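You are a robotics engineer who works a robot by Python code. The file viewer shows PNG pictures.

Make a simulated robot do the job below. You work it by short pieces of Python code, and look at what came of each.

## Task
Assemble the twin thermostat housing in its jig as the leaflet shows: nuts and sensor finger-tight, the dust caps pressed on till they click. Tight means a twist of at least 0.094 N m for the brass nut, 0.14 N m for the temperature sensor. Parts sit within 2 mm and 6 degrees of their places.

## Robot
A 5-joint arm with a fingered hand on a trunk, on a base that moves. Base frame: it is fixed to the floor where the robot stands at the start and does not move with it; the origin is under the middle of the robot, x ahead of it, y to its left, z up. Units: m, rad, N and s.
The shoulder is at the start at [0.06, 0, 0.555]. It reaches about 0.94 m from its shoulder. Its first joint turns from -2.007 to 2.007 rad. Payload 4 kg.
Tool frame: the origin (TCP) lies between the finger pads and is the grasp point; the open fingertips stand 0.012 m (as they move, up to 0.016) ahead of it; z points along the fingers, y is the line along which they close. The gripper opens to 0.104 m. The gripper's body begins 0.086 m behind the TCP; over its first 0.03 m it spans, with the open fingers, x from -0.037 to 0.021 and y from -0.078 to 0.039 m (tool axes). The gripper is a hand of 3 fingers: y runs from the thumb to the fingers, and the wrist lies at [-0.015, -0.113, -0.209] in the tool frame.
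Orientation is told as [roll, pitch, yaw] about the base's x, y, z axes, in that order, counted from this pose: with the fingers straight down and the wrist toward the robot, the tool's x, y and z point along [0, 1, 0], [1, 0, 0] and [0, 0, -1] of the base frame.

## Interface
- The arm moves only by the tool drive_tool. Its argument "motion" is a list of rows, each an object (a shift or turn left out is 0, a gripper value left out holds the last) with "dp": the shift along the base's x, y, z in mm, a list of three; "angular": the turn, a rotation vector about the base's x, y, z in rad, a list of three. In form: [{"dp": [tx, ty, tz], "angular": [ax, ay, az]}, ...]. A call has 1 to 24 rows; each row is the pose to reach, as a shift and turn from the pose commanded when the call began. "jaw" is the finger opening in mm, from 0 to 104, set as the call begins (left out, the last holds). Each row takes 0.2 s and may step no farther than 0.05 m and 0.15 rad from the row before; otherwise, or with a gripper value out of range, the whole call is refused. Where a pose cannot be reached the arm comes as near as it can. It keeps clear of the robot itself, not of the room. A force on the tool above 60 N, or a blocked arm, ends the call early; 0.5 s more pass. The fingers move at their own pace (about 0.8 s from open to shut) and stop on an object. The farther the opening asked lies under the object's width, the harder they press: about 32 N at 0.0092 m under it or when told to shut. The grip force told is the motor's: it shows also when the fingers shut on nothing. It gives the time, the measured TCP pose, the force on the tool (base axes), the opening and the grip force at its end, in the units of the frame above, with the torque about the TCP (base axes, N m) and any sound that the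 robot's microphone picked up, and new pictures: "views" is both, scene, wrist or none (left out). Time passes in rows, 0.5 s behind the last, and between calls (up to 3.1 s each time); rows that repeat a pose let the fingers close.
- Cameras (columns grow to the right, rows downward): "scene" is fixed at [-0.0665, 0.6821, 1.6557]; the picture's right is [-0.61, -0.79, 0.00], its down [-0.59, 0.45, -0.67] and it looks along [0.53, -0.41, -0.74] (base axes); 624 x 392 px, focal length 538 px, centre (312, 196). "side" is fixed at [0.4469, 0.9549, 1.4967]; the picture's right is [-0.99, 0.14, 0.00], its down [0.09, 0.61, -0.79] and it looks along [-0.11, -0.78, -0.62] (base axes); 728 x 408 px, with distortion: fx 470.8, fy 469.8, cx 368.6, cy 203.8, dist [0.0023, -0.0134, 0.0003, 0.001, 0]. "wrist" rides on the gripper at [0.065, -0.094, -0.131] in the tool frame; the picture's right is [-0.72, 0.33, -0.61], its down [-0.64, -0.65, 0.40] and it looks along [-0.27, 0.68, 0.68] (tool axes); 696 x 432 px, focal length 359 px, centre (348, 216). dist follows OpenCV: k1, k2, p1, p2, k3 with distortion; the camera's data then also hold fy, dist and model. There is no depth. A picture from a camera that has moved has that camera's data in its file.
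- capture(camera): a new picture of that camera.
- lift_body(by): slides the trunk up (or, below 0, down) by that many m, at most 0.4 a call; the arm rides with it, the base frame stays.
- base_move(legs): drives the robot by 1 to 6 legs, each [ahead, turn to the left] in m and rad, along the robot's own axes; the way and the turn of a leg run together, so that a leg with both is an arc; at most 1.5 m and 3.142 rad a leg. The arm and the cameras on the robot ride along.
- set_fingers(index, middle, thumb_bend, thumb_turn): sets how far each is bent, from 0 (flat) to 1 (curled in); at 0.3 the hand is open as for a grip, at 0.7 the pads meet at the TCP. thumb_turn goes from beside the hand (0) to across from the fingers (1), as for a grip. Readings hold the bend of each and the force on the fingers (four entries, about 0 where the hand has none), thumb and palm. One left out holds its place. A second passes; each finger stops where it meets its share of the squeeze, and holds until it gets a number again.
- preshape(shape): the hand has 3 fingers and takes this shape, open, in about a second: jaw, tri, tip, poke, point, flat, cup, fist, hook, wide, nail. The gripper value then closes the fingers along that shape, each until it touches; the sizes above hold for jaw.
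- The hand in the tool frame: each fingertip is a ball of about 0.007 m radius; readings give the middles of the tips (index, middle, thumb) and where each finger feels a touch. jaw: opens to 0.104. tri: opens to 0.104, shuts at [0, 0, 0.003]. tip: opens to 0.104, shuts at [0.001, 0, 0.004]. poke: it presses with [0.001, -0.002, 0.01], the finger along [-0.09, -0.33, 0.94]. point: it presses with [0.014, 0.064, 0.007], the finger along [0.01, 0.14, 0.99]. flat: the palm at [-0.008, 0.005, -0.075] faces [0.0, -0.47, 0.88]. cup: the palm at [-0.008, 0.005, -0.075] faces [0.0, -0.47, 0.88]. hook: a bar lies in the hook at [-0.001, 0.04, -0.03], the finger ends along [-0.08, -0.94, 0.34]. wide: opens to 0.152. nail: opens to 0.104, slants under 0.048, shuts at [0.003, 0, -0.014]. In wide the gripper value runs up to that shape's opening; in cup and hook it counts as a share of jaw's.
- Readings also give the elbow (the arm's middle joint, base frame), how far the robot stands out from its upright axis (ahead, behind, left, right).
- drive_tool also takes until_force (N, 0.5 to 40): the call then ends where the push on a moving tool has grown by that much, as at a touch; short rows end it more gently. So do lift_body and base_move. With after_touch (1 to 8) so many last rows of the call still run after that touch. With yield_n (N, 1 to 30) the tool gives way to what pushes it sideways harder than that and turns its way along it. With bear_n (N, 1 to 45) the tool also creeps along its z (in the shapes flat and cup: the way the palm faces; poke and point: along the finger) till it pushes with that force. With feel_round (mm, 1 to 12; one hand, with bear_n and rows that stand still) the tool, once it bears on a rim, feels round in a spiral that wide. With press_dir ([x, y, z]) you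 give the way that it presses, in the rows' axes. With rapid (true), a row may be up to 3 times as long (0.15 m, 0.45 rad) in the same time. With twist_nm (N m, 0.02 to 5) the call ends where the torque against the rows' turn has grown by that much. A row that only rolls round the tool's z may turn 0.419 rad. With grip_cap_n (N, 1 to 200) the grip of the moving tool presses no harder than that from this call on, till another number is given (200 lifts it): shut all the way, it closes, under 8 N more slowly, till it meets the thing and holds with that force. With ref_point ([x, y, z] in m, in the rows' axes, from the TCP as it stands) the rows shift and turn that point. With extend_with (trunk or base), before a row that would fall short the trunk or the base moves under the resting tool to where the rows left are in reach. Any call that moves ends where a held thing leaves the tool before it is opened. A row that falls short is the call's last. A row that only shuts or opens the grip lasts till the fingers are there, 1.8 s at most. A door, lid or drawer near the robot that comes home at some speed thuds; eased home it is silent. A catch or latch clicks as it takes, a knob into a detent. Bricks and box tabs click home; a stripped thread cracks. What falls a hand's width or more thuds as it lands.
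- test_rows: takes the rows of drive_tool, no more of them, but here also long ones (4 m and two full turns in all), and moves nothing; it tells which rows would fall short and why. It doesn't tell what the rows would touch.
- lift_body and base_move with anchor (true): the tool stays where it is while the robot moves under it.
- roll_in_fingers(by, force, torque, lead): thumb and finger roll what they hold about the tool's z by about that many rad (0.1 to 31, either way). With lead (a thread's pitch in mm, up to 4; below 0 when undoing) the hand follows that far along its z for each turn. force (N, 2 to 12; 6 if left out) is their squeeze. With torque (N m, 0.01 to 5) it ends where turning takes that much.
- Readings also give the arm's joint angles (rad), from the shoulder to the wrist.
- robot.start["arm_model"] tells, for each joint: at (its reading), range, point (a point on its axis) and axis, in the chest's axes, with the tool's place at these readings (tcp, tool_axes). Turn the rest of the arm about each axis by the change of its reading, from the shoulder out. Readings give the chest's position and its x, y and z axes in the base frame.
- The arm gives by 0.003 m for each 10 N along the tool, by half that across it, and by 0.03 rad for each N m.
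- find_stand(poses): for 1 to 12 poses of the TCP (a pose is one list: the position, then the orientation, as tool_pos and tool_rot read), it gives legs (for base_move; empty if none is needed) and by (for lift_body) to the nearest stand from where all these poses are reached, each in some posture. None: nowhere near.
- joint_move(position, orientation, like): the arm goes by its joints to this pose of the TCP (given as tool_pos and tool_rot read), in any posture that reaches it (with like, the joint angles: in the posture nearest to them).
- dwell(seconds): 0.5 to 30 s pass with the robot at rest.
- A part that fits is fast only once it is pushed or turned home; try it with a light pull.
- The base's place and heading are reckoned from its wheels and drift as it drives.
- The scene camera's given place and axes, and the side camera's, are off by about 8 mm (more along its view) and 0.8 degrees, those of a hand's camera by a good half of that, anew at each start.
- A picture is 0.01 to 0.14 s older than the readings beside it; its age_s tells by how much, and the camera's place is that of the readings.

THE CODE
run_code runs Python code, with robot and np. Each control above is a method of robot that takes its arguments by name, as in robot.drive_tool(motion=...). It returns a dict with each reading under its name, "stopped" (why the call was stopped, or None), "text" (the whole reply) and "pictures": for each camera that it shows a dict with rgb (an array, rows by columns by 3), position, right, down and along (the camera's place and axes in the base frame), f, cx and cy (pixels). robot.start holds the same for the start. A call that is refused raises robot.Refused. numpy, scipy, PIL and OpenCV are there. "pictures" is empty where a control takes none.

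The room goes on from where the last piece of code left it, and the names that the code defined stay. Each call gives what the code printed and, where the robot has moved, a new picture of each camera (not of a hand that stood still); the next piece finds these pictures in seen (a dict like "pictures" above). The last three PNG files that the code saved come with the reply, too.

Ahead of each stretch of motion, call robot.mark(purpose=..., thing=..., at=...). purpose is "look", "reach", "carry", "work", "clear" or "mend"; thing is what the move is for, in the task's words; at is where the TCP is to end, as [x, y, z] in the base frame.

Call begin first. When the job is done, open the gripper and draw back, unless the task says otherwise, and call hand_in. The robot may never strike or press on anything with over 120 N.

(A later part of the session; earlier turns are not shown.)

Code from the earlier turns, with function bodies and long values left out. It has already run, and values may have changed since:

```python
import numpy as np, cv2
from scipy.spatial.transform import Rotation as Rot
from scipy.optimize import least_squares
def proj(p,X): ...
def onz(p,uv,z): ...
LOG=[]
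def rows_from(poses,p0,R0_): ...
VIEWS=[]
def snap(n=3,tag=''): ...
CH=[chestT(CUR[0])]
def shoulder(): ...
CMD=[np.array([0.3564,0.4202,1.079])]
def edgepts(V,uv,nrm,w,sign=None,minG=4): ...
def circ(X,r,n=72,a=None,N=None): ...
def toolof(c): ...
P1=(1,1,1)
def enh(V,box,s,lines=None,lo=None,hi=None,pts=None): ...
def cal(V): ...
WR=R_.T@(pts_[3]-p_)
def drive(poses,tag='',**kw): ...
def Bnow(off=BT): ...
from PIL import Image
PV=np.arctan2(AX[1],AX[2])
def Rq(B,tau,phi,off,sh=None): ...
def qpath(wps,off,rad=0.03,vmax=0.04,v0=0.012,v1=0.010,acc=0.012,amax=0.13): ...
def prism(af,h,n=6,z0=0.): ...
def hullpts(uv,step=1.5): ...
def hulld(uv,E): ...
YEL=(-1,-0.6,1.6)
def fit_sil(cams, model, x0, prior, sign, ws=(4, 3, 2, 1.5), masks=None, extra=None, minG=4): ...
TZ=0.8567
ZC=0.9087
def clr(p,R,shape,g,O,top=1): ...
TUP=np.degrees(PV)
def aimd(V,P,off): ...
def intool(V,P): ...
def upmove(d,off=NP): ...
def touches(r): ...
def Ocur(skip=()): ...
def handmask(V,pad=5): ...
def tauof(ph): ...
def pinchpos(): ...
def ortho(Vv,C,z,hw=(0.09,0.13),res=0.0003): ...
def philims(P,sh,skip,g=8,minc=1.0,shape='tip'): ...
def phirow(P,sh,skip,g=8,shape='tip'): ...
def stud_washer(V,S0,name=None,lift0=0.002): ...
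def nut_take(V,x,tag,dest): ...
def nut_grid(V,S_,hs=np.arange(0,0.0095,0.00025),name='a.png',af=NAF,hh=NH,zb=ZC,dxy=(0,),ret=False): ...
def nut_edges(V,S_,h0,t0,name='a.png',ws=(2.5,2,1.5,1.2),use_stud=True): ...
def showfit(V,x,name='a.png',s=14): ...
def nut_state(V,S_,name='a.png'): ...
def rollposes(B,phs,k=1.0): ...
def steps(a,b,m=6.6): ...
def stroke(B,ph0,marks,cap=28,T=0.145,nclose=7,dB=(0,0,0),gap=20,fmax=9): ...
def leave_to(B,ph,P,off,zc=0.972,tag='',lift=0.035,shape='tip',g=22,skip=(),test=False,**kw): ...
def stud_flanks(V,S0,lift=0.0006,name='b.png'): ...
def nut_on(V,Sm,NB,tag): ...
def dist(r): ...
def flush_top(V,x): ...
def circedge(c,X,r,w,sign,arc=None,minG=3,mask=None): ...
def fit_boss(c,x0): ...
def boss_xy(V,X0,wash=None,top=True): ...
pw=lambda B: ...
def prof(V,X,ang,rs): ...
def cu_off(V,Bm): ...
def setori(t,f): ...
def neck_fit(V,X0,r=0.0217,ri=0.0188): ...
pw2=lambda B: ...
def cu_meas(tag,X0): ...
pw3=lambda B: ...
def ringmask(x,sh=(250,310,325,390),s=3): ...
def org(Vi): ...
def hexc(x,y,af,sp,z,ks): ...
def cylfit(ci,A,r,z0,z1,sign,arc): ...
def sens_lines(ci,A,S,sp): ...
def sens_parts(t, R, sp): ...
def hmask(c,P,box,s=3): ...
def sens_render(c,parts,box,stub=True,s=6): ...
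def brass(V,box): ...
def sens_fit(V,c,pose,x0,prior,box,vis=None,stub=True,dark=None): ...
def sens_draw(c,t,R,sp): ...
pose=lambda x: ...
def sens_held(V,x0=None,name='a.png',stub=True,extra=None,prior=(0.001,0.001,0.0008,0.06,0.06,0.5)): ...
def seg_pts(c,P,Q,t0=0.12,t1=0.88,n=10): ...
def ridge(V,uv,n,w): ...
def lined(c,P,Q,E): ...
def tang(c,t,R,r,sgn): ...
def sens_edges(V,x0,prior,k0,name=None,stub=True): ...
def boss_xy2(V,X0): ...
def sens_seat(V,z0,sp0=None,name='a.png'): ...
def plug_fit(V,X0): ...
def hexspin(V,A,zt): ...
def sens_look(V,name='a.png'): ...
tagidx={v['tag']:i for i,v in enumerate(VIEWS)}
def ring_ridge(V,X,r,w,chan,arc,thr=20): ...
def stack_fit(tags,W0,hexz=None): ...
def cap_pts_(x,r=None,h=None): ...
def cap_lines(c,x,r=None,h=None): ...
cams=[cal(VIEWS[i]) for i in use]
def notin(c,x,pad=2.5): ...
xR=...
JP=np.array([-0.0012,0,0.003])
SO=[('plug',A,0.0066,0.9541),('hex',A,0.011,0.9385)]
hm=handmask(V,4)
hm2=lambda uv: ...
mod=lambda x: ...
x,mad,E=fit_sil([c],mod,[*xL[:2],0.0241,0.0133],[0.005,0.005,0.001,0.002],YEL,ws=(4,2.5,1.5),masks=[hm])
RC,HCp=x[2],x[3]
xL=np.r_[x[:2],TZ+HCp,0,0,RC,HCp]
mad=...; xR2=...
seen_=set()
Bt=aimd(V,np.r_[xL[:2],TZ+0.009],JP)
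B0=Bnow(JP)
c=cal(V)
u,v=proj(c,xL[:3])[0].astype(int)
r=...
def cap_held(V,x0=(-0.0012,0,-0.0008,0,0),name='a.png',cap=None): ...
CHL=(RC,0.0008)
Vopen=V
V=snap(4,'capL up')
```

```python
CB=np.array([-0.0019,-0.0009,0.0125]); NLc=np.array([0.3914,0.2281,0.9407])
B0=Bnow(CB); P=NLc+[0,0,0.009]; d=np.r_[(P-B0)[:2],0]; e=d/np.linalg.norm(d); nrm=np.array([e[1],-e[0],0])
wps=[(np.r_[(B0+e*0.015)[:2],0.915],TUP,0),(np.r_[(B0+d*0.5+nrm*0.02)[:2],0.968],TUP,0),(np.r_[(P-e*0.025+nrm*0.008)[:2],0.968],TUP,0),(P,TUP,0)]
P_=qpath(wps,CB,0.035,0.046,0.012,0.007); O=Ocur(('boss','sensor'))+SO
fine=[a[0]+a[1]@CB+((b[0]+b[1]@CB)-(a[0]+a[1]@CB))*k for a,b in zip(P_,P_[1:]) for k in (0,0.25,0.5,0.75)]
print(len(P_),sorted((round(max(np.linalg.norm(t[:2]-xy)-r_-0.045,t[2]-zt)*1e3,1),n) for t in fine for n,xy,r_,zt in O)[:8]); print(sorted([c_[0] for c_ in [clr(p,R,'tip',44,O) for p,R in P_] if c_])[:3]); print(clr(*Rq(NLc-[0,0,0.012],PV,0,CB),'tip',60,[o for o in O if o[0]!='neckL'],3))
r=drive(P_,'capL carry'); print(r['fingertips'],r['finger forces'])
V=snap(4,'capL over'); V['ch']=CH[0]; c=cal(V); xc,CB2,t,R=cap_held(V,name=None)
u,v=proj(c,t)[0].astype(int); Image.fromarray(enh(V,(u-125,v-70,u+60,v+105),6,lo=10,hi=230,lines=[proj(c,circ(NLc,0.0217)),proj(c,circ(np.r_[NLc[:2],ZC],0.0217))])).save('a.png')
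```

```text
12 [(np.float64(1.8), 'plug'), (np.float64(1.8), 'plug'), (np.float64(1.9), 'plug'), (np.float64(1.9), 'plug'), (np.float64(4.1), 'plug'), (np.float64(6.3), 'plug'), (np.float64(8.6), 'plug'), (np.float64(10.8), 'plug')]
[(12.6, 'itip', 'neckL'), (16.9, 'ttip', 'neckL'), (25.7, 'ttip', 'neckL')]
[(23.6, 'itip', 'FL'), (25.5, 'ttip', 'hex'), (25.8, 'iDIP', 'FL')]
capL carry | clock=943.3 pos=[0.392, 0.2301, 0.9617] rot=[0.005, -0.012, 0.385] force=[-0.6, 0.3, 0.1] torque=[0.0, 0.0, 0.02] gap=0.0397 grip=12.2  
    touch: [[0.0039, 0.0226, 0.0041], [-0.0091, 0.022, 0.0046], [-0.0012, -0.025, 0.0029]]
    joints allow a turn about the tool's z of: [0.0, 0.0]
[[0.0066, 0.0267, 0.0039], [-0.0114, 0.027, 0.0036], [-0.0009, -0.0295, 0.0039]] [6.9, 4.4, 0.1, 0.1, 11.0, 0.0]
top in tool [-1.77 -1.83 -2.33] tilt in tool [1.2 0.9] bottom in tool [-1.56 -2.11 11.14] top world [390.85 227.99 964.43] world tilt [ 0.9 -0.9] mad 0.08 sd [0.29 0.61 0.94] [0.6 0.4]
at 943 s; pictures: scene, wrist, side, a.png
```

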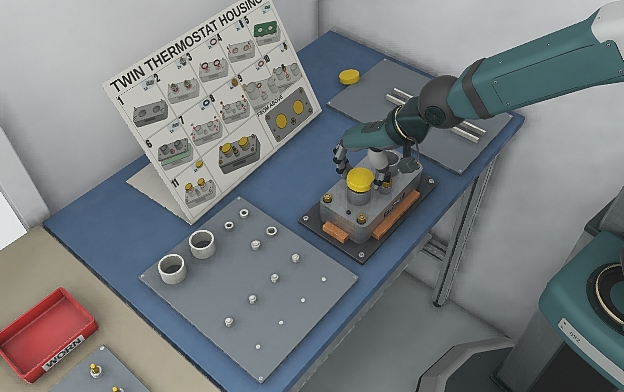

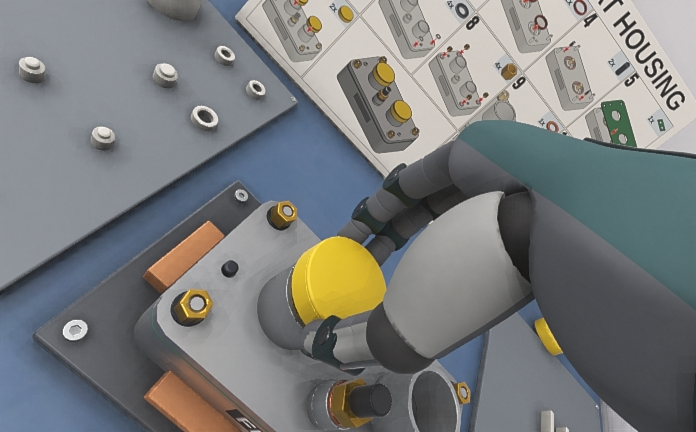

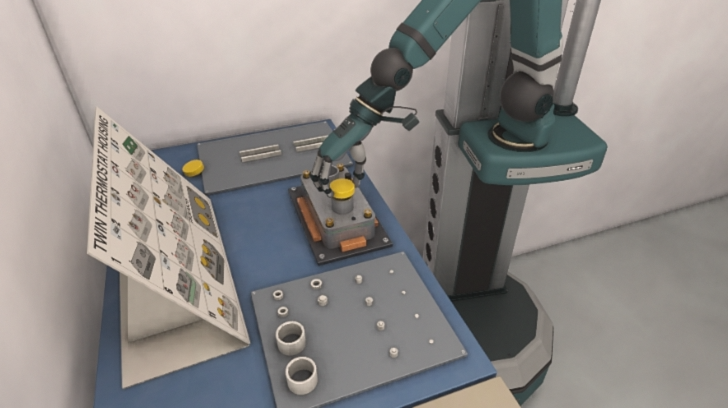

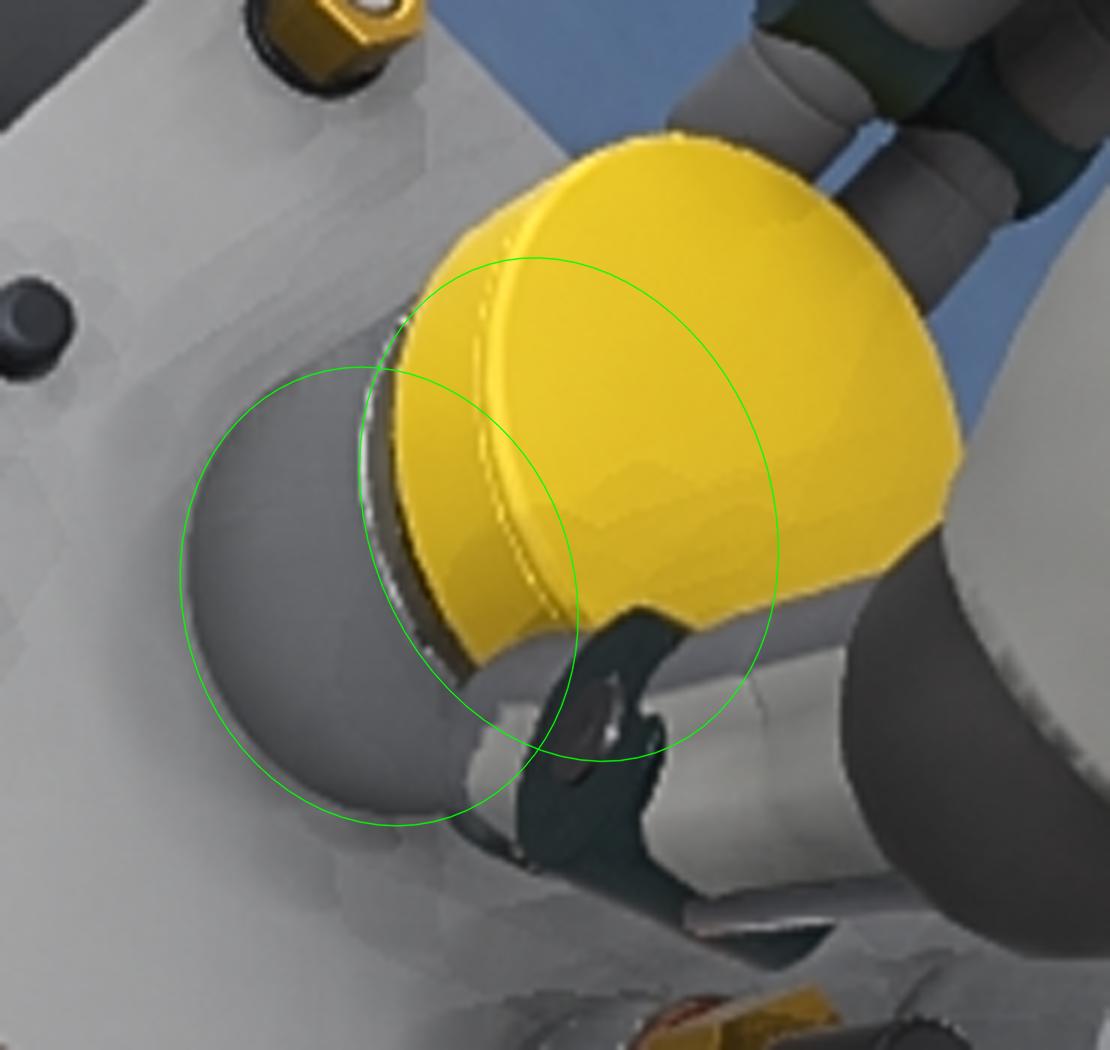

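```python
def neck_foot(V,X0,r0=0.0217,free=True,arc=80):
    c=cal(V); x=np.r_[X0[:2],r0]; hm=handmask(V,4)
    for w in (4,2.5,1.5):
        E=circedge(c,np.r_[x[:2],ZC],x[2],w,P1,arc=(0,arc),mask=hm); so=least_squares(lambda x:np.r_[hulld(proj(c,circ(np.r_[x[:2],ZC],x[2])),E)/0.3,(x[2]-r0)/(0.0005 if free else 1e-6)],x,loss='soft_l1',x_scale=1e-3); x=so.x
    print('neck foot',(x*1e3).round(2),len(E),(np.median(abs(so.fun))*0.3).round(2)); return x
for tg in ('sensor over boss','hex stroke','sensor wound'):
    xn=neck_foot(VIEWS[tagidx[tg]],NLc,free=False); print('   rim',(neck_fit(VIEWS[tagidx[tg]],NLc)[0]*1e3).round(2))
neck_foot(V,NLc); xn=neck_foot(V,NLc,free=False)
CB=np.array([-0.00205,-0.00105,0.0125]); pa,Ra=toolof(c); print('cap bottom',((pa+Ra@CB)*1e3).round(2))
```

```text
neck foot [392.52 228.05  21.7 ] 32 0.14
   rim [391.45 228.1  941.61]
neck foot [392.44 227.65  21.7 ] 32 0.11
   rim [391.58 227.66 941.45]
neck foot [392.59 228.43  21.7 ] 32 0.1
   rim [391.39 228.35 941.18]
neck foot [392.64 228.38  21.94] 31 0.1
neck foot [392.33 228.44  21.7 ] 32 0.12
cap bottom [391.81 228.17 949.61]
at 943 s; pictures: none, as the robot has not moved
```

```python
Nt=np.r_[xn[:2]-[0.0002,0],0.9405]; Bt=aimd(V,Nt,CB); print(((Bt-Bnow(CB))*1e3).round(2))
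robot.mark(purpose='carry',thing='dust cap',at=[float(v) for v in Rq(Bt-[0,0,0.011],PV,0,CB)[0]])
r=drive([Rq(Bt+[0,0,z],PV,0,CB) for z in (0.005,0.002,0,-0.002,-0.004,-0.006,-0.008,-0.010,-0.012,-0.0135)],'capL on',until_force=5); print(r['fingertips'],r['finger forces'])
V=snap(4,'capL on'); V['ch']=CH[0]; c=cal(V); xc,CB2,t,R=cap_held(V); xn=neck_foot(V,NLc,free=False)
```

```text
[ 0.31  0.27 -9.11]
capL on | clock=945.9 pos=[0.3915, 0.23, 0.9423] rot=[0.005, -0.01, 0.385] force=[0.5, -1.3, 1.0] torque=[0.03, -0.02, -0.01] gap=0.0403 grip=12.4 STOP: stopped in row 10: the force on the tool changed by as much as was asked; the commanded pose now lies on the row's line, as far along as the tool got
    touch: [[0.0041, 0.0219, 0.0035], [-0.0088, 0.0217, 0.0036], [-0.0012, -0.0249, 0.0026]]
    joints allow a turn about the tool's z of: [0.0, 0.0]
    stopped in row 10: the force on the tool changed by as much as was asked; the commanded pose now lies on the row's line, as far along as the tool got
[[0.0066, 0.0267, 0.0039], [-0.0109, 0.0255, 0.0043], [-0.0009, -0.031, 0.003]] [7.4, 4.8, 0.0, 0.1, 11.4, 0.0]
top in tool [-2.27 -0.74 -0.98] tilt in tool [ 1.3 -0.2] bottom in tool [-2.31 -1.05 12.49] top world [391.79 228.47 943.27] world tilt [0.7 0.2] mad 0.05 sd [0.25 0.54 0.84] [0.6 0.4]
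neck foot [391.79 228.18  21.7 ] 24 0.07
at 946 s; pictures: scene, wrist, side, a.png
```

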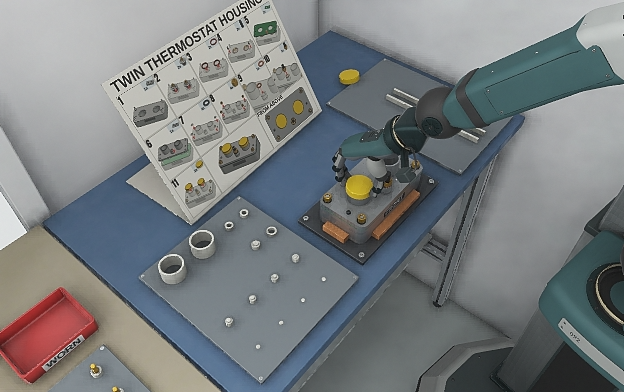

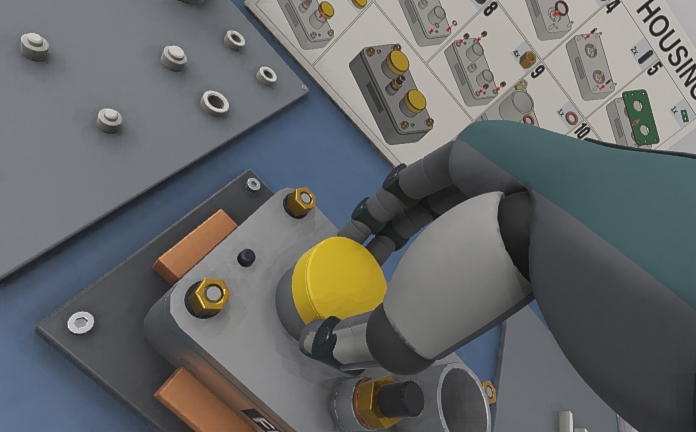

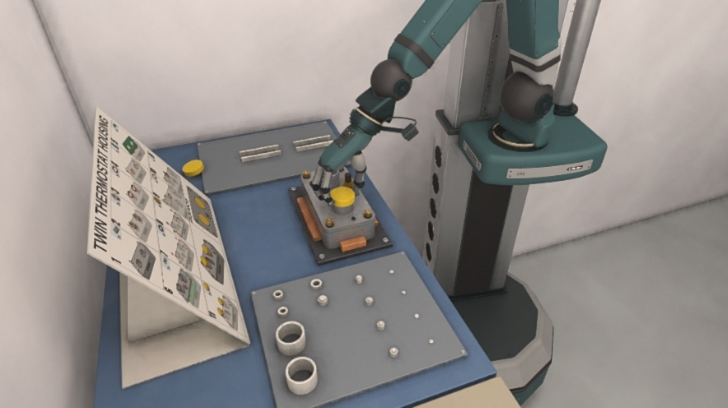

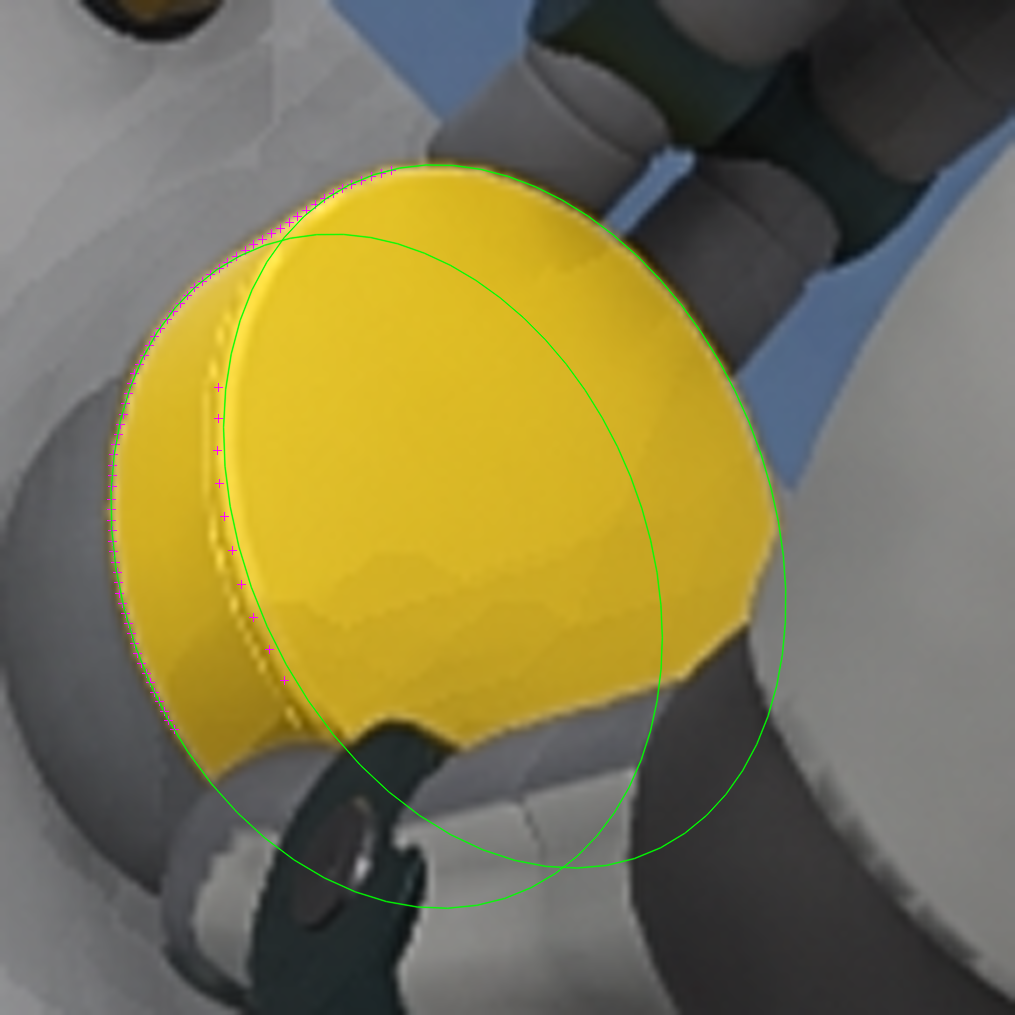

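```python
robot.mark(purpose='work',thing='dust cap (press till it clicks)',at=[float(v) for v in CMD[0]-[0,0,0.002]])
B0=Bnow(CB)+[0.0001,-0.0002,0]
r=drive([Rq(B0-[0,0,z],PV,0,CB) for z in (0,0,0.0005,0.0015,0.003,0.0045,0.006,0.0075)],'press capL',jaw=0,grip_cap_n=30,until_force=21); print(r['fingertips'],r['finger forces']); print([k for k in r if k not in ('pictures','text')])
V=snap(4,'capL pressed'); V['ch']=CH[0]; c=cal(V); xc,CB2,t,R=cap_held(V); xn=neck_foot(V,NLc,free=False)
```

```text
press capL | clock=947.8 pos=[0.3923, 0.2307, 0.9405] rot=[0.006, -0.016, 0.387] force=[-1.5, -1.1, 13.4] torque=[-0.03, 0.07, 0.03] gap=0.0364 grip=29.5  
    touch: [[0.0039, 0.0221, 0.0042], [-0.0088, 0.0219, 0.0027], [0.0, -0.0261, 0.0021]]
    joints allow a turn about the tool's z of: [0.0, 0.0]
    heard: snap
[[0.0046, 0.025, 0.0045], [-0.0119, 0.026, 0.0033], [0.0003, -0.0299, 0.0029]] [19.1, 12.0, 0.1, 0.0, 30.8, 0.0]
['stopped', 'clock', 'tool_pos', 'tool_rot', 'contact_force', 'ft_torque', 'finger_gap', 'grasp_force', 'shape', 'bend', 'finger forces', 'fingertips', 'touch', 'joint angles', 'elbow', "joints allow a turn about the tool's z of", 'trunk travel left (down, up)', 'robot x, y, heading', 'stands out', 'chest position', 'chest axes', 'heard', 'cmd']
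top in tool [-2.21 -1.02 -2.27] tilt in tool [ 1.6 -0.3] bottom in tool [-2.29 -1.39 11.2 ] top world [392.37 228.43 942.08] world tilt [0.8 0.3] mad 0.06 sd [0.26 0.55 0.85] [0.6 0.4]
neck foot [392.23 228.5   21.7 ] 24 0.14
at 948 s; pictures: scene, wrist, side, a.png
```

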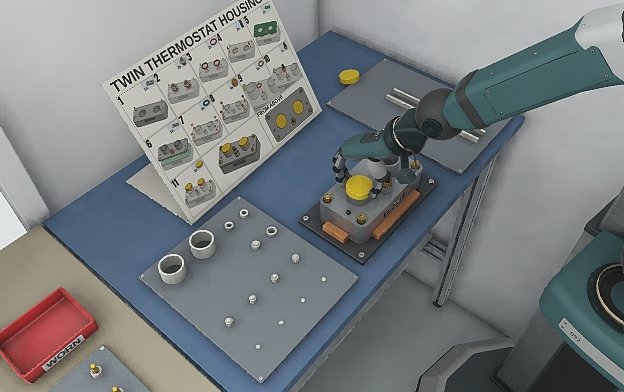

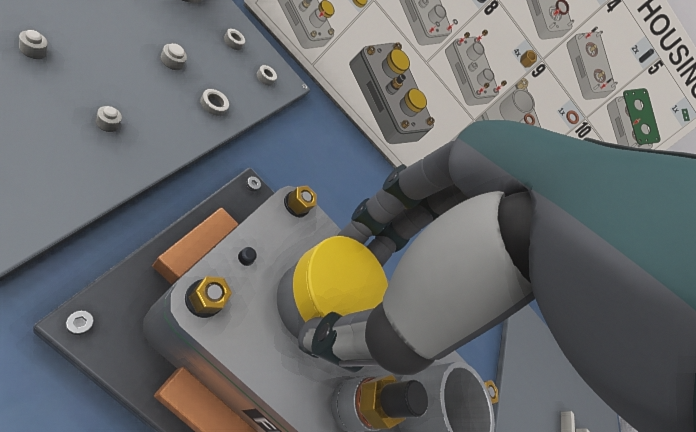

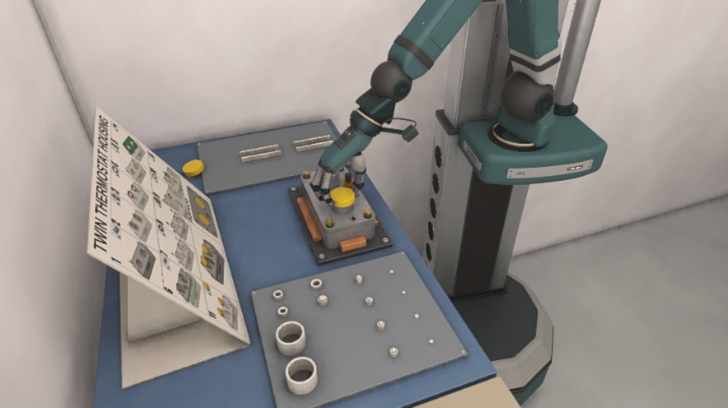

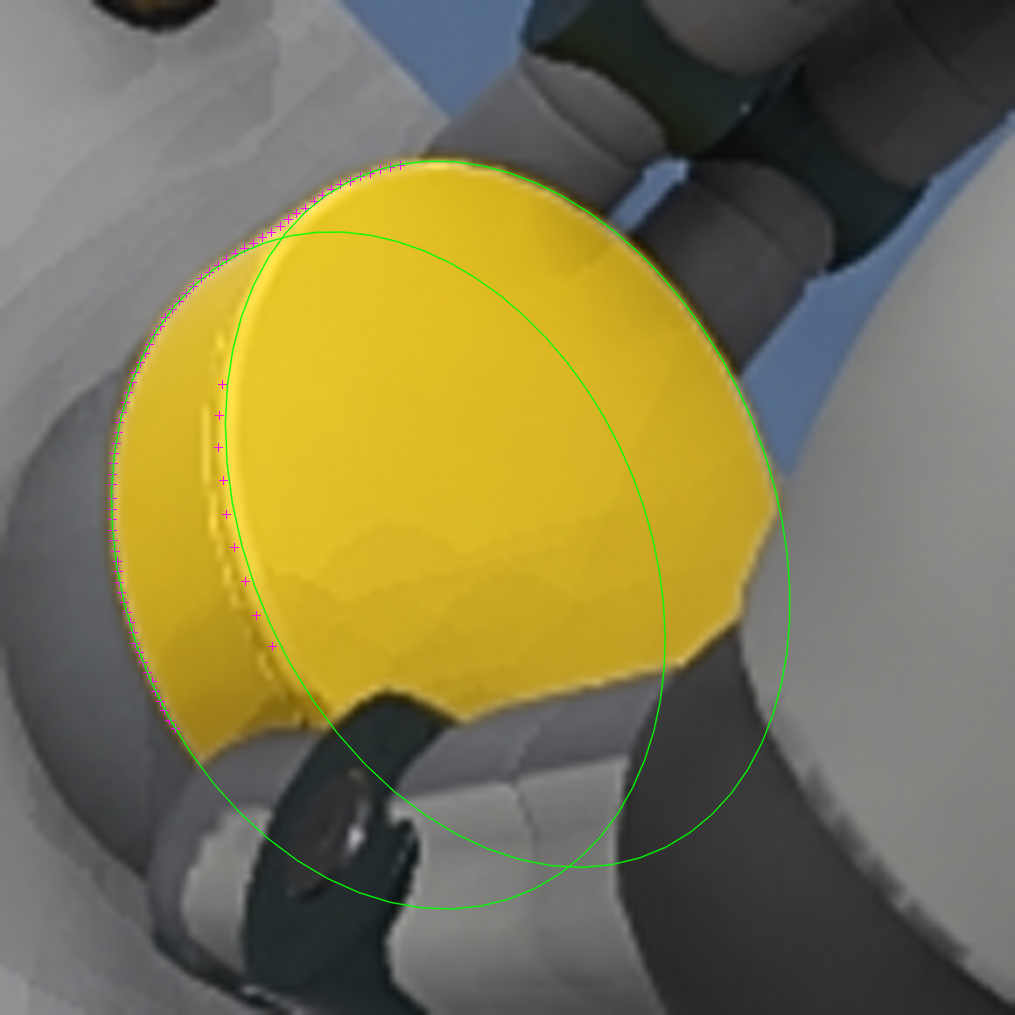

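```python
robot.mark(purpose='work',thing='dust cap (light pull to check)',at=[float(v) for v in CMD[0]+[0,0,0.007]])
B1=Bnow(CB)
r=drive([Rq(B1+[0,0,z],PV,0,CB) for z in (0.002,0.004,0.0052)],'ease',grip_cap_n=12); print(r['finger forces'])
B1=Bnow(CB)
r=drive([Rq(B1+[0,0,z],PV,0,CB) for z in (0.0007,0.0014,0.0021,0.0028,0.0028,0.0028)],'pull capL',until_force=4); print(r['fingertips'],r['finger forces'])
V=snap(4,'capL pulled'); V['ch']=CH[0]; c=cal(V); xc,CB2,t,R=cap_held(V,name=None); xn=neck_foot(V,NLc,free=False)
```

```text
ease | clock=948.9 pos=[0.3927, 0.2299, 0.9421] rot=[0.005, -0.011, 0.39] force=[1.9, -0.7, 2.7] torque=[0.0, -0.02, -0.03] gap=0.0389 grip=12.7  
    touch: [[0.0052, 0.0219, 0.004], [-0.0086, 0.0221, 0.0039], [-0.0002, -0.0243, 0.0026]]
    joints allow a turn about the tool's z of: [0.0, 0.0]
[9.5, 6.7, 0.0, 0.0, 14.6, 0.0]
pull capL | clock=950.2 pos=[0.3923, 0.2299, 0.9423] rot=[0.002, -0.011, 0.388] force=[1.1, -1.5, -2.6] torque=[0.04, -0.03, -0.02] gap=0.0389 grip=12.0  
    mean force: [1.67, -1.3, -1.37]
    touch: [[0.0036, 0.0206, 0.0037], [-0.0087, 0.0222, 0.0044], [-0.0013, -0.0264, 0.0034]]
    joints allow a turn about the tool's z of: [0.0, 0.0]
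[[0.0059, 0.0252, 0.0047], [-0.0112, 0.0256, 0.0035], [-0.0002, -0.0316, 0.0033]] [8.4, 6.0, 0.0, 0.1, 12.6, 0.0]
top in tool [-2.23 -1.24 -0.8 ] tilt in tool [ 1.1 -0.2] bottom in tool [-2.28 -1.5  12.68] top world [391.8  227.93 943.04] world tilt [0.5 0.1] mad 0.06 sd [0.26 0.56 0.87] [0.6 0.4]
neck foot [392.2 227.9  21.7] 24 0.08
at 950 s; pictures: scene, wrist, side
```

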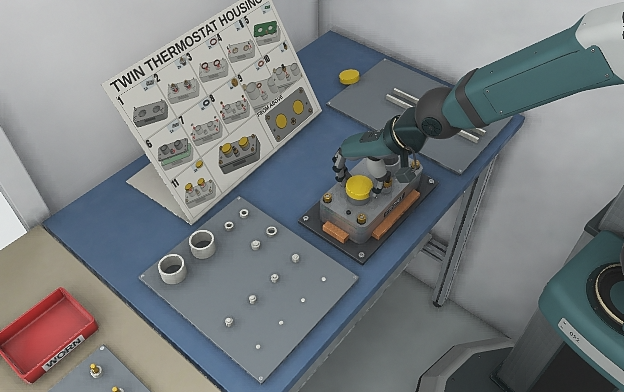

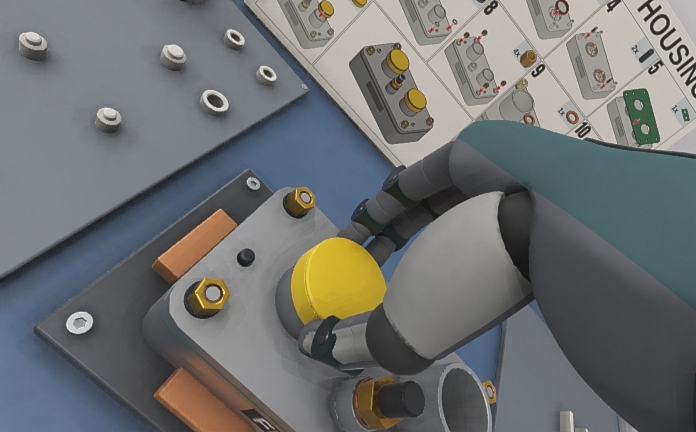

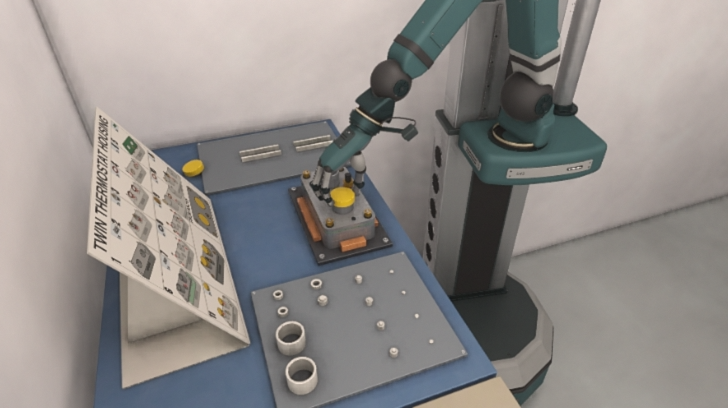

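```python
B1=Bnow(CB)+[0.0003,-0.0003,0]
r=drive([Rq(B1+[0,0,z],PV,0,CB) for z in (0.0007,0.0014,0.0018,0.0018,0.0018,0.0018)],'pull capL'); print(r['fingertips'],r['finger forces'])
V=snap(4,'capL pulled2'); V['ch']=CH[0]
def cap_height(V,N0):
    c=cal(V); xn=neck_foot(V,N0,free=False); hm=handmask(V,4); z=0.9428-HCp
    for w in (4,2.5,1.5):
        E=circedge(c,np.r_[xn[:2],z],RC,w,YEL,arc=(0,60),mask=hm); z=least_squares(lambda z:hulld(proj(c,circ(np.r_[xn[:2],z],RC)),E),[z],x_scale=1e-3,loss='soft_l1',f_scale=0.3).x[0]
    print('   ',V['tag'],'cap top if centred',round((z+HCp)*1e3,2),len(E))
for Vi in VIEWS[-4:]: cap_height(Vi,NLc)
```

```text
pull capL | clock=951.5 pos=[0.3922, 0.2296, 0.9465] rot=[0.002, -0.011, 0.388] force=[-0.5, 0.8, 0.3] torque=[-0.01, 0.02, -0.02] gap=0.0396 grip=11.6  
    mean force: [0.25, -0.15, -0.57]
    touch: [[0.005, 0.0207, 0.0034], [-0.0092, 0.0209, 0.0043], [-0.0003, -0.0256, 0.0035]]
    joints allow a turn about the tool's z of: [0.0, 0.0]
    heard: pop
[[0.0059, 0.0252, 0.0047], [-0.0112, 0.0256, 0.0035], [-0.0002, -0.0316, 0.0033]] [8.4, 5.1, 0.0, 0.0, 12.8, 0.0]
neck foot [391.79 228.18  21.7 ] 24 0.07
    capL on cap top if centred 943.05 14
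neck foot [392.23 228.5   21.7 ] 24 0.14
    capL pressed cap top if centred 942.36 14
neck foot [392.2 227.9  21.7] 24 0.08
    capL pulled cap top if centred 942.49 14
neck foot [392.32 227.98  21.7 ] 25 0.07
    capL pulled2 cap top if centred 946.33 14
at 952 s; pictures: scene, wrist, side
```

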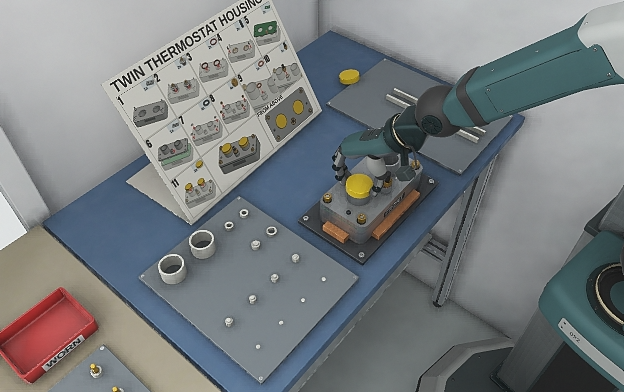

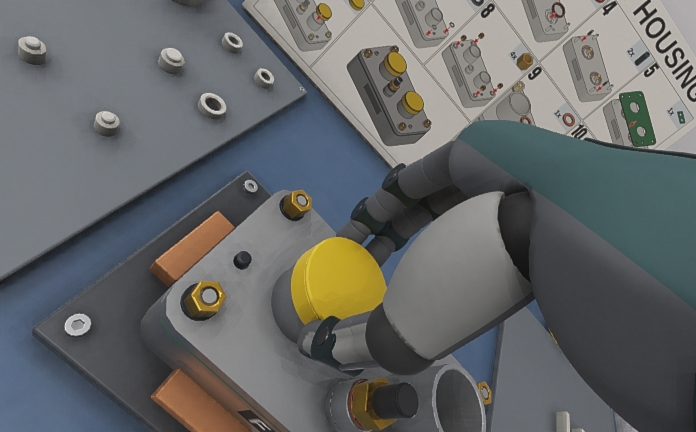

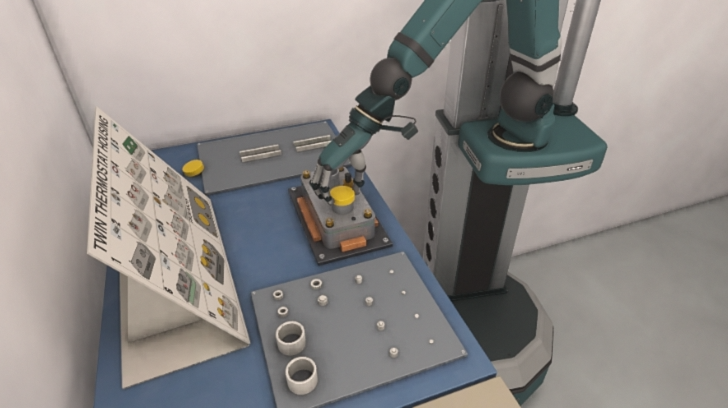

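```python
robot.mark(purpose='mend',thing='dust cap (lift clear and press home again)',at=[0.3923,0.2300,0.9405])
B1=Bnow(CB); c=cal(V); pa,Ra=toolof(c); xn=neck_foot(V,NLc,free=False); dxy=np.r_[xn[:2]-(pa+Ra@np.array([-0.00228,-0.0014,0.0125]))[:2],0]; print(dxy*1e3); dxy=np.clip(dxy,-0.0004,0.0004)*0.5
r=drive([Rq(B1+[0,0,z],PV,0,CB) for z in (0.004,0.008,0.0105)],'capL clear',grip_cap_n=30); print(r['finger forces'])
r=drive([Rq(B1+dxy+[0,0,z],PV,0,CB) for z in (0.008,0.005,0.002,-0.001,-0.003,-0.005,-0.007,-0.009,-0.011)],'press capL',until_force=19); print(r['fingertips'],r['finger forces'])
V=snap(4,'capL pressed2'); V['ch']=CH[0]; cap_height(V,NLc)
```

```text
neck foot [392.32 227.98  21.7 ] 25 0.07
[ 0.0567 -0.0286  0.    ]
capL clear | clock=952.5 pos=[0.3917, 0.2294, 0.9555] rot=[0.002, -0.011, 0.388] force=[0.9, 0.3, -0.2] torque=[-0.01, 0.04, -0.05] gap=0.0346 grip=29.9  
    touch: [[0.006, 0.0216, 0.0044], [-0.009, 0.0209, 0.0044], [0.0, -0.026, 0.0022]]
    joints allow a turn about the tool's z of: [0.0, 0.0]
[17.8, 10.3, 0.1, 0.1, 28.6, 0.1]
press capL | clock=954.6 pos=[0.3928, 0.2307, 0.9402] rot=[0.005, -0.017, 0.386] force=[-1.4, -0.6, 14.7] torque=[-0.05, 0.11, 0.0] gap=0.0351 grip=30.1  
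    touch: [[0.0045, 0.0207, 0.0039], [-0.0092, 0.0211, 0.004], [0.001, -0.0257, 0.0037]]
    joints allow a turn about the tool's z of: [0.0, 0.0]
    heard: snap
[[0.0057, 0.025, 0.0035], [-0.0117, 0.0246, 0.004], [0.0006, -0.0304, 0.0033]] [20.0, 13.3, 0.0, 0.1, 32.0, 0.1]
neck foot [392.33 228.69  21.7 ] 24 0.07
    capL pressed2 cap top if centred 942.39 14
at 955 s; pictures: scene, wrist, side
```

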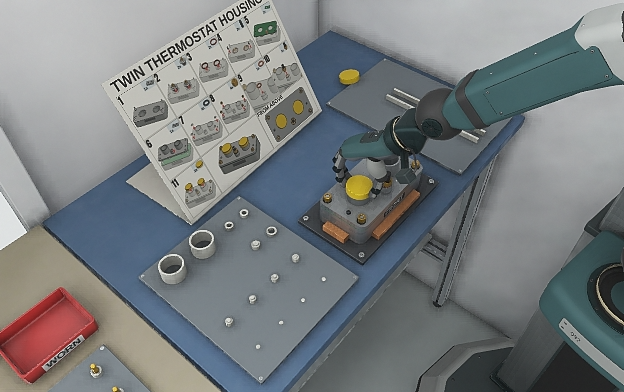

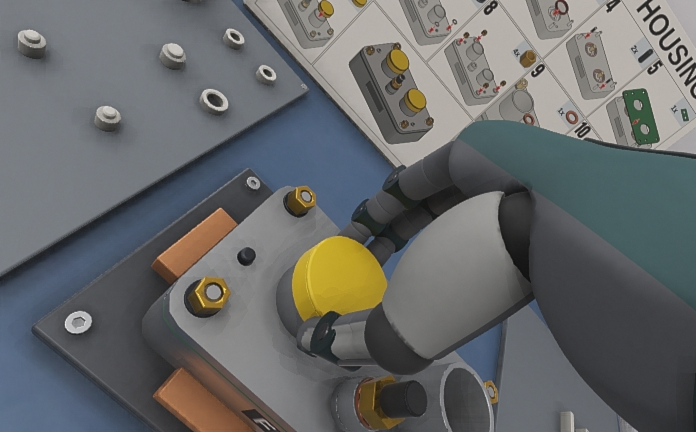

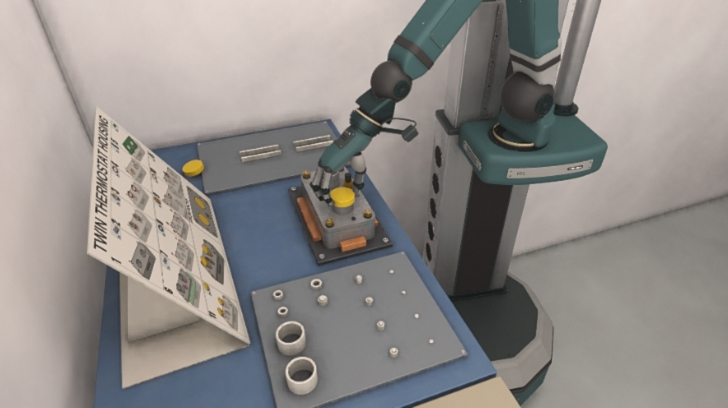

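```python
robot.mark(purpose='work',thing='dust cap (light pull to check)',at=[float(v) for v in CMD[0]+[0,0,0.009]])
B1=Bnow(CB)
r=drive([Rq(B1+[0,0,z],PV,0,CB) for z in (0.0025,0.005,0.0066)],'ease',grip_cap_n=14); print(r['finger forces'])
B1=Bnow(CB)+[0.0003,-0.0002,0]
r=drive([Rq(B1+[0,0,z],PV,0,CB) for z in (0.0007,0.0014,0.002,0.0023,0.0023,0.0023,0.0023)],'pull capL',grip_cap_n=4); print(r['fingertips'],r['finger forces'])
V=snap(4,'capL pulled3'); V['ch']=CH[0]; cap_height(V,NLc)
```

```text
ease | clock=955.7 pos=[0.394, 0.2295, 0.9408] rot=[0.006, -0.012, 0.386] force=[-1.0, 0.0, 3.4] torque=[-0.02, 0.0, -0.02] gap=0.0384 grip=14.6  
    touch: [[0.0051, 0.0207, 0.0033], [-0.0087, 0.0211, 0.0041], [-0.0001, -0.0256, 0.0031]]
    joints allow a turn about the tool's z of: [0.0, 0.0]
[10.8, 7.5, 0.0, 0.2, 17.4, 0.1]
pull capL | clock=957.4 pos=[0.3929, 0.231, 0.9418] rot=[0.006, -0.011, 0.386] force=[0.0, -0.2, -2.1] torque=[0.02, 0.01, 0.0] gap=0.0393 grip=3.8  
    mean force: [0.17, 0.59, -2.31]
    touch: [[0.0036, 0.0209, 0.0044], [-0.0095, 0.021, 0.0042], [0.0003, -0.0264, 0.003]]
    joints allow a turn about the tool's z of: [0.0, 0.0]
[[0.0058, 0.0257, 0.004], [-0.0109, 0.0261, 0.0043], [-0.0003, -0.0309, 0.003]] [3.9, 3.2, 0.0, 0.0, 6.1, 0.0]
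neck foot [392.57 228.48  21.7 ] 24 0.06
    capL pulled3 cap top if centred 942.53 14
at 957 s; pictures: scene, wrist, side
```

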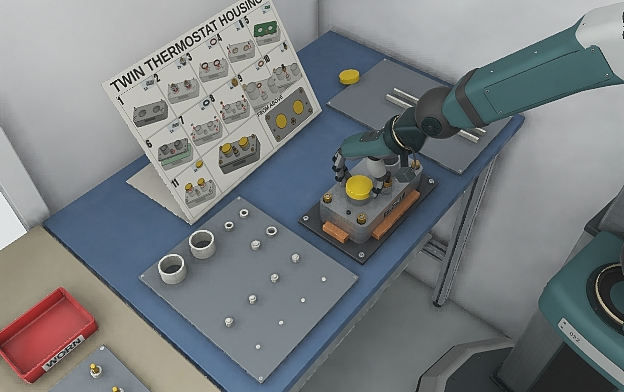

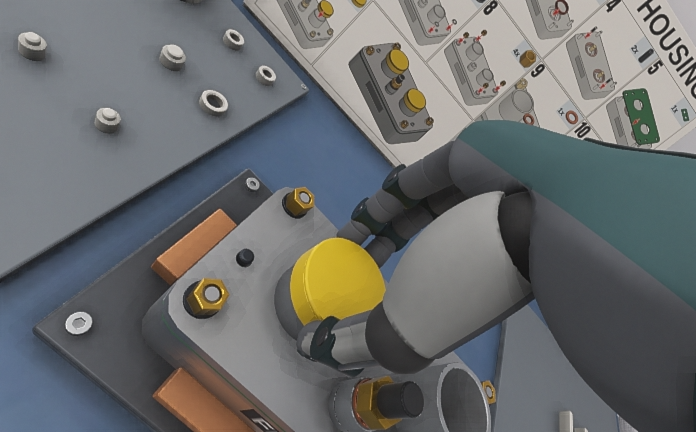

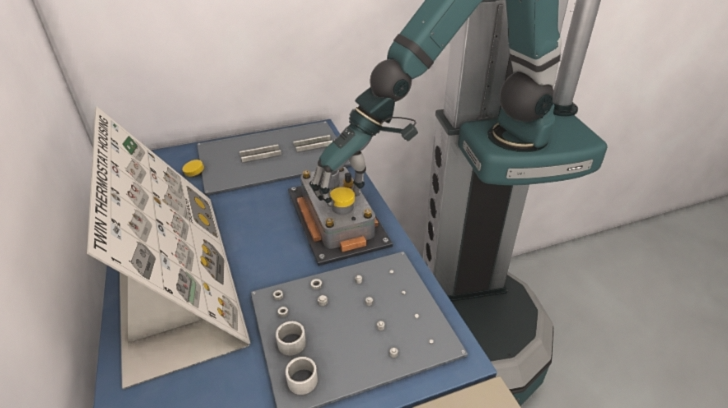

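```python
xR=xR2.copy(); nR=Rot.from_rotvec([xR[3],xR[4],0]).as_matrix()[:,2]
for dt,f_ in ((-10,8),(-8.5,7),(-7,7),(-5,7)):
    for dz in (0.0,0.035):
        p,R=Rq(xR[:3]-nR*0.004+[0,0,dz],np.radians(TUP+dt),np.radians(f_),JP); w=p+R@WR-shoulder()
        tx=robot.test_rows(motion=rows_from([(p,R)],*CMD))['text'].split('\n'); print(dt,f_,dz,'cap normal in tool',np.degrees((-nR@R)[:2]).round(1),'wrist r',np.linalg.norm(w).round(3),tx[0][:150])
```

```text
-10 8 0.0 cap normal in tool [-0.  -0.7] wrist r 0.715 would fall short: row 1 (row 1: the arm can't take that pose from this posture; short by 0.362 m and 0.332 rad; no clear posture reaches the last pose
-10 8 0.035 cap normal in tool [-0.  -0.7] wrist r 0.719 would fall short: row 1 (row 1: the arm can't take that pose from this posture; short by 0.358 m and 0.332 rad; no clear posture reaches the last pose
-8.5 7 0.0 cap normal in tool [-0.5 -2.1] wrist r 0.709 would fall short: row 1 (row 1: the arm can't take that pose from this posture; short by 0.348 m and 0.314 rad; no clear posture reaches the last pose
-8.5 7 0.035 cap normal in tool [-0.5 -2.1] wrist r 0.712 would fall short: row 1 (row 1: the arm can't take that pose from this posture; short by 0.344 m and 0.314 rad; no clear posture reaches the last pose
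-7 7 0.0 cap normal in tool [-0.4 -3.6] wrist r 0.703 would fall short: row 1 (row 1: the arm can't take that pose from this posture; short by 0.336 m and 0.314 rad; the last pose is in reach with the tru
-7 7 0.035 cap normal in tool [-0.4 -3.6] wrist r 0.706 would fall short: row 1 (row 1: the arm can't take that pose from this posture; short by 0.332 m and 0.314 rad; the last pose is in reach with the tru
-5 7 0.0 cap normal in tool [-0.2 -5.6] wrist r 0.695 would fall short: row 1 (row 1: the arm can't take that pose from this posture; short by 0.336 m and 0.279 rad; another posture of the arm reaches the
-5 7 0.035 cap normal in tool [-0.2 -5.6] wrist r 0.698 would fall short: row 1 (row 1: the arm can't take that pose from this posture; short by 0.332 m and 0.279 rad; another posture of the arm reaches the
at 957 s; pictures: scene, wrist, side
```

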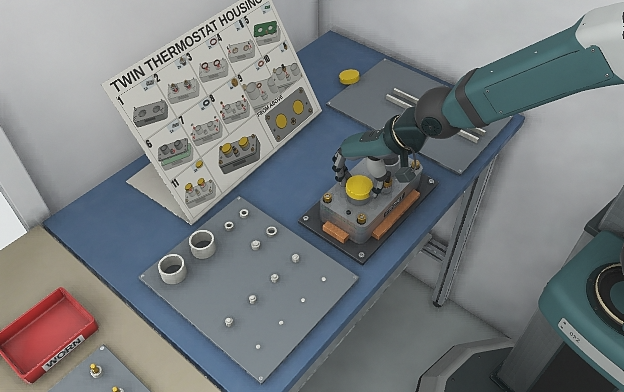

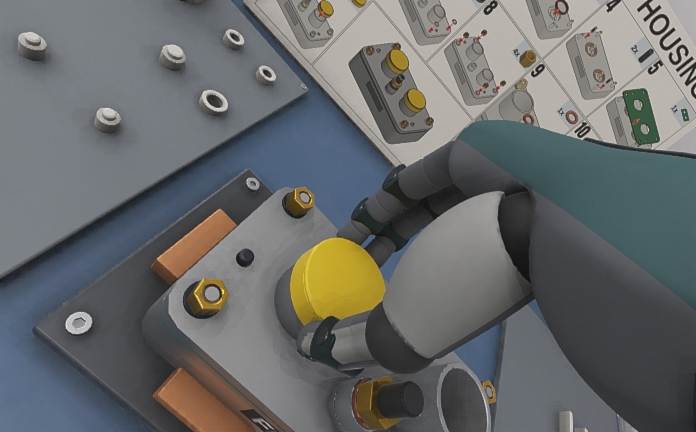

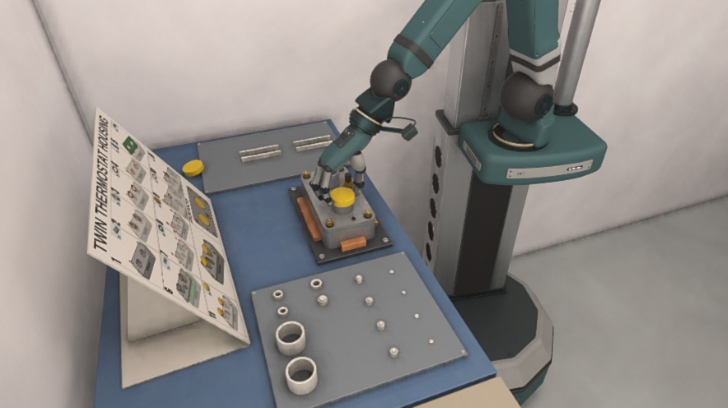

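```python
Vh=VIEWS[tagidx['capL hover']] if 'capL hover' in tagidx else [v for v in VIEWS if v['tag']=='capL hover'][0]; ch=cal(Vh)
print('rib ends',[np.round(np.array(onz(ch,np.array(p,float),0.866)).ravel(),3) for p in ((348,421),(390,428))])
Eg=[np.array(onz(ch,np.array(p,float),TZ)).ravel() for p in ((210,197.5),(330,247.5))]; en=Eg[1]-Eg[0]; en=np.array([-en[1],en[0],0]); en/=np.linalg.norm(en); print('edge',np.round(Eg,4),'normal',np.degrees(np.arctan2(en[1],en[0])).round(1),'cap centre beyond edge',((xR[:3]-nR*HCp-Eg[0])@en*1e3).round(1))
FP=np.array([-0.0025,0.051,0.004]); tD=TUP-5.5; fD=3.
bd=np.r_[(xR[:3]-shoulder())[:2],0]; bd/=np.linalg.norm(bd)
Pf=np.r_[(xR[:3]+bd*0.036)[:2],0.8487+0.011]; P=Pf+[0,0,0.028]
p,R=Rq(Pf,np.radians(tD),np.radians(fD),FP); print('wrist r',np.linalg.norm(p+R@WR-shoulder()),'tcp',p)
Pt=Rq(P,np.radians(tD),np.radians(fD),FP); PJ=Pt[0]+Pt[1]@JP
B0=Bnow(JP); d=np.r_[(PJ-B0)[:2],0]; e=d/np.linalg.norm(d)
wps=[(np.r_[B0[:2],0.962],TUP,0),(np.r_[(B0+e*0.02)[:2],0.982],TUP,0),(np.r_[(B0+d*0.45)[:2],0.975],TUP-1,0.5),(np.r_[(PJ-e*0.03)[:2],0.925],tD,fD),(PJ,tD,fD)]
P_=[(CMD[0],CMD[1])]*2+qpath(wps,JP,0.025,0.048,0.010,0.010); O=Ocur(('boss','sensor','neckL'))+SO+[('capL',NLc[:2],0.0245,0.9427)]
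print(len(P_),[c_[0] for c_ in [clr(p,R,'tip',88,O) for p,R in P_] if c_]); print(robot.test_rows(motion=rows_from(P_+[Rq(Pf+[0,0,z],np.radians(tD),np.radians(fD),FP) for z in (0.014,0)],*CMD))['text'][:100])
```

```text
rib ends [array([ 0.629, -0.05 ,  0.866]), array([ 0.637, -0.079,  0.866])]
edge [[ 0.7004  0.073   0.8567]
 [ 0.7231 -0.0075  0.8567]] normal 15.7 cap centre beyond edge 14.9
wrist r 0.6825594241124726 tcp [ 0.7337 -0.0287  0.8685]
16 [(17.3, 'ttip', 'capL'), (17.3, 'ttip', 'capL'), (19.8, 'ttip', 'capL'), (26.2, 'ttip', 'plug'), (18.6, 'ttip', 'plug'), (28.1, 'ttip', 'plug'), (29.9, 'ttip', 'neckR'), (43.6, 'ttip', 'neckR'), (53.4, 'ttip', 'FR')]
every row is in reach
fingertips at the last pose, as now bent (base frame): [[0.759, -0.024, 0.862]
at 957 s; pictures: scene, wrist, side
```

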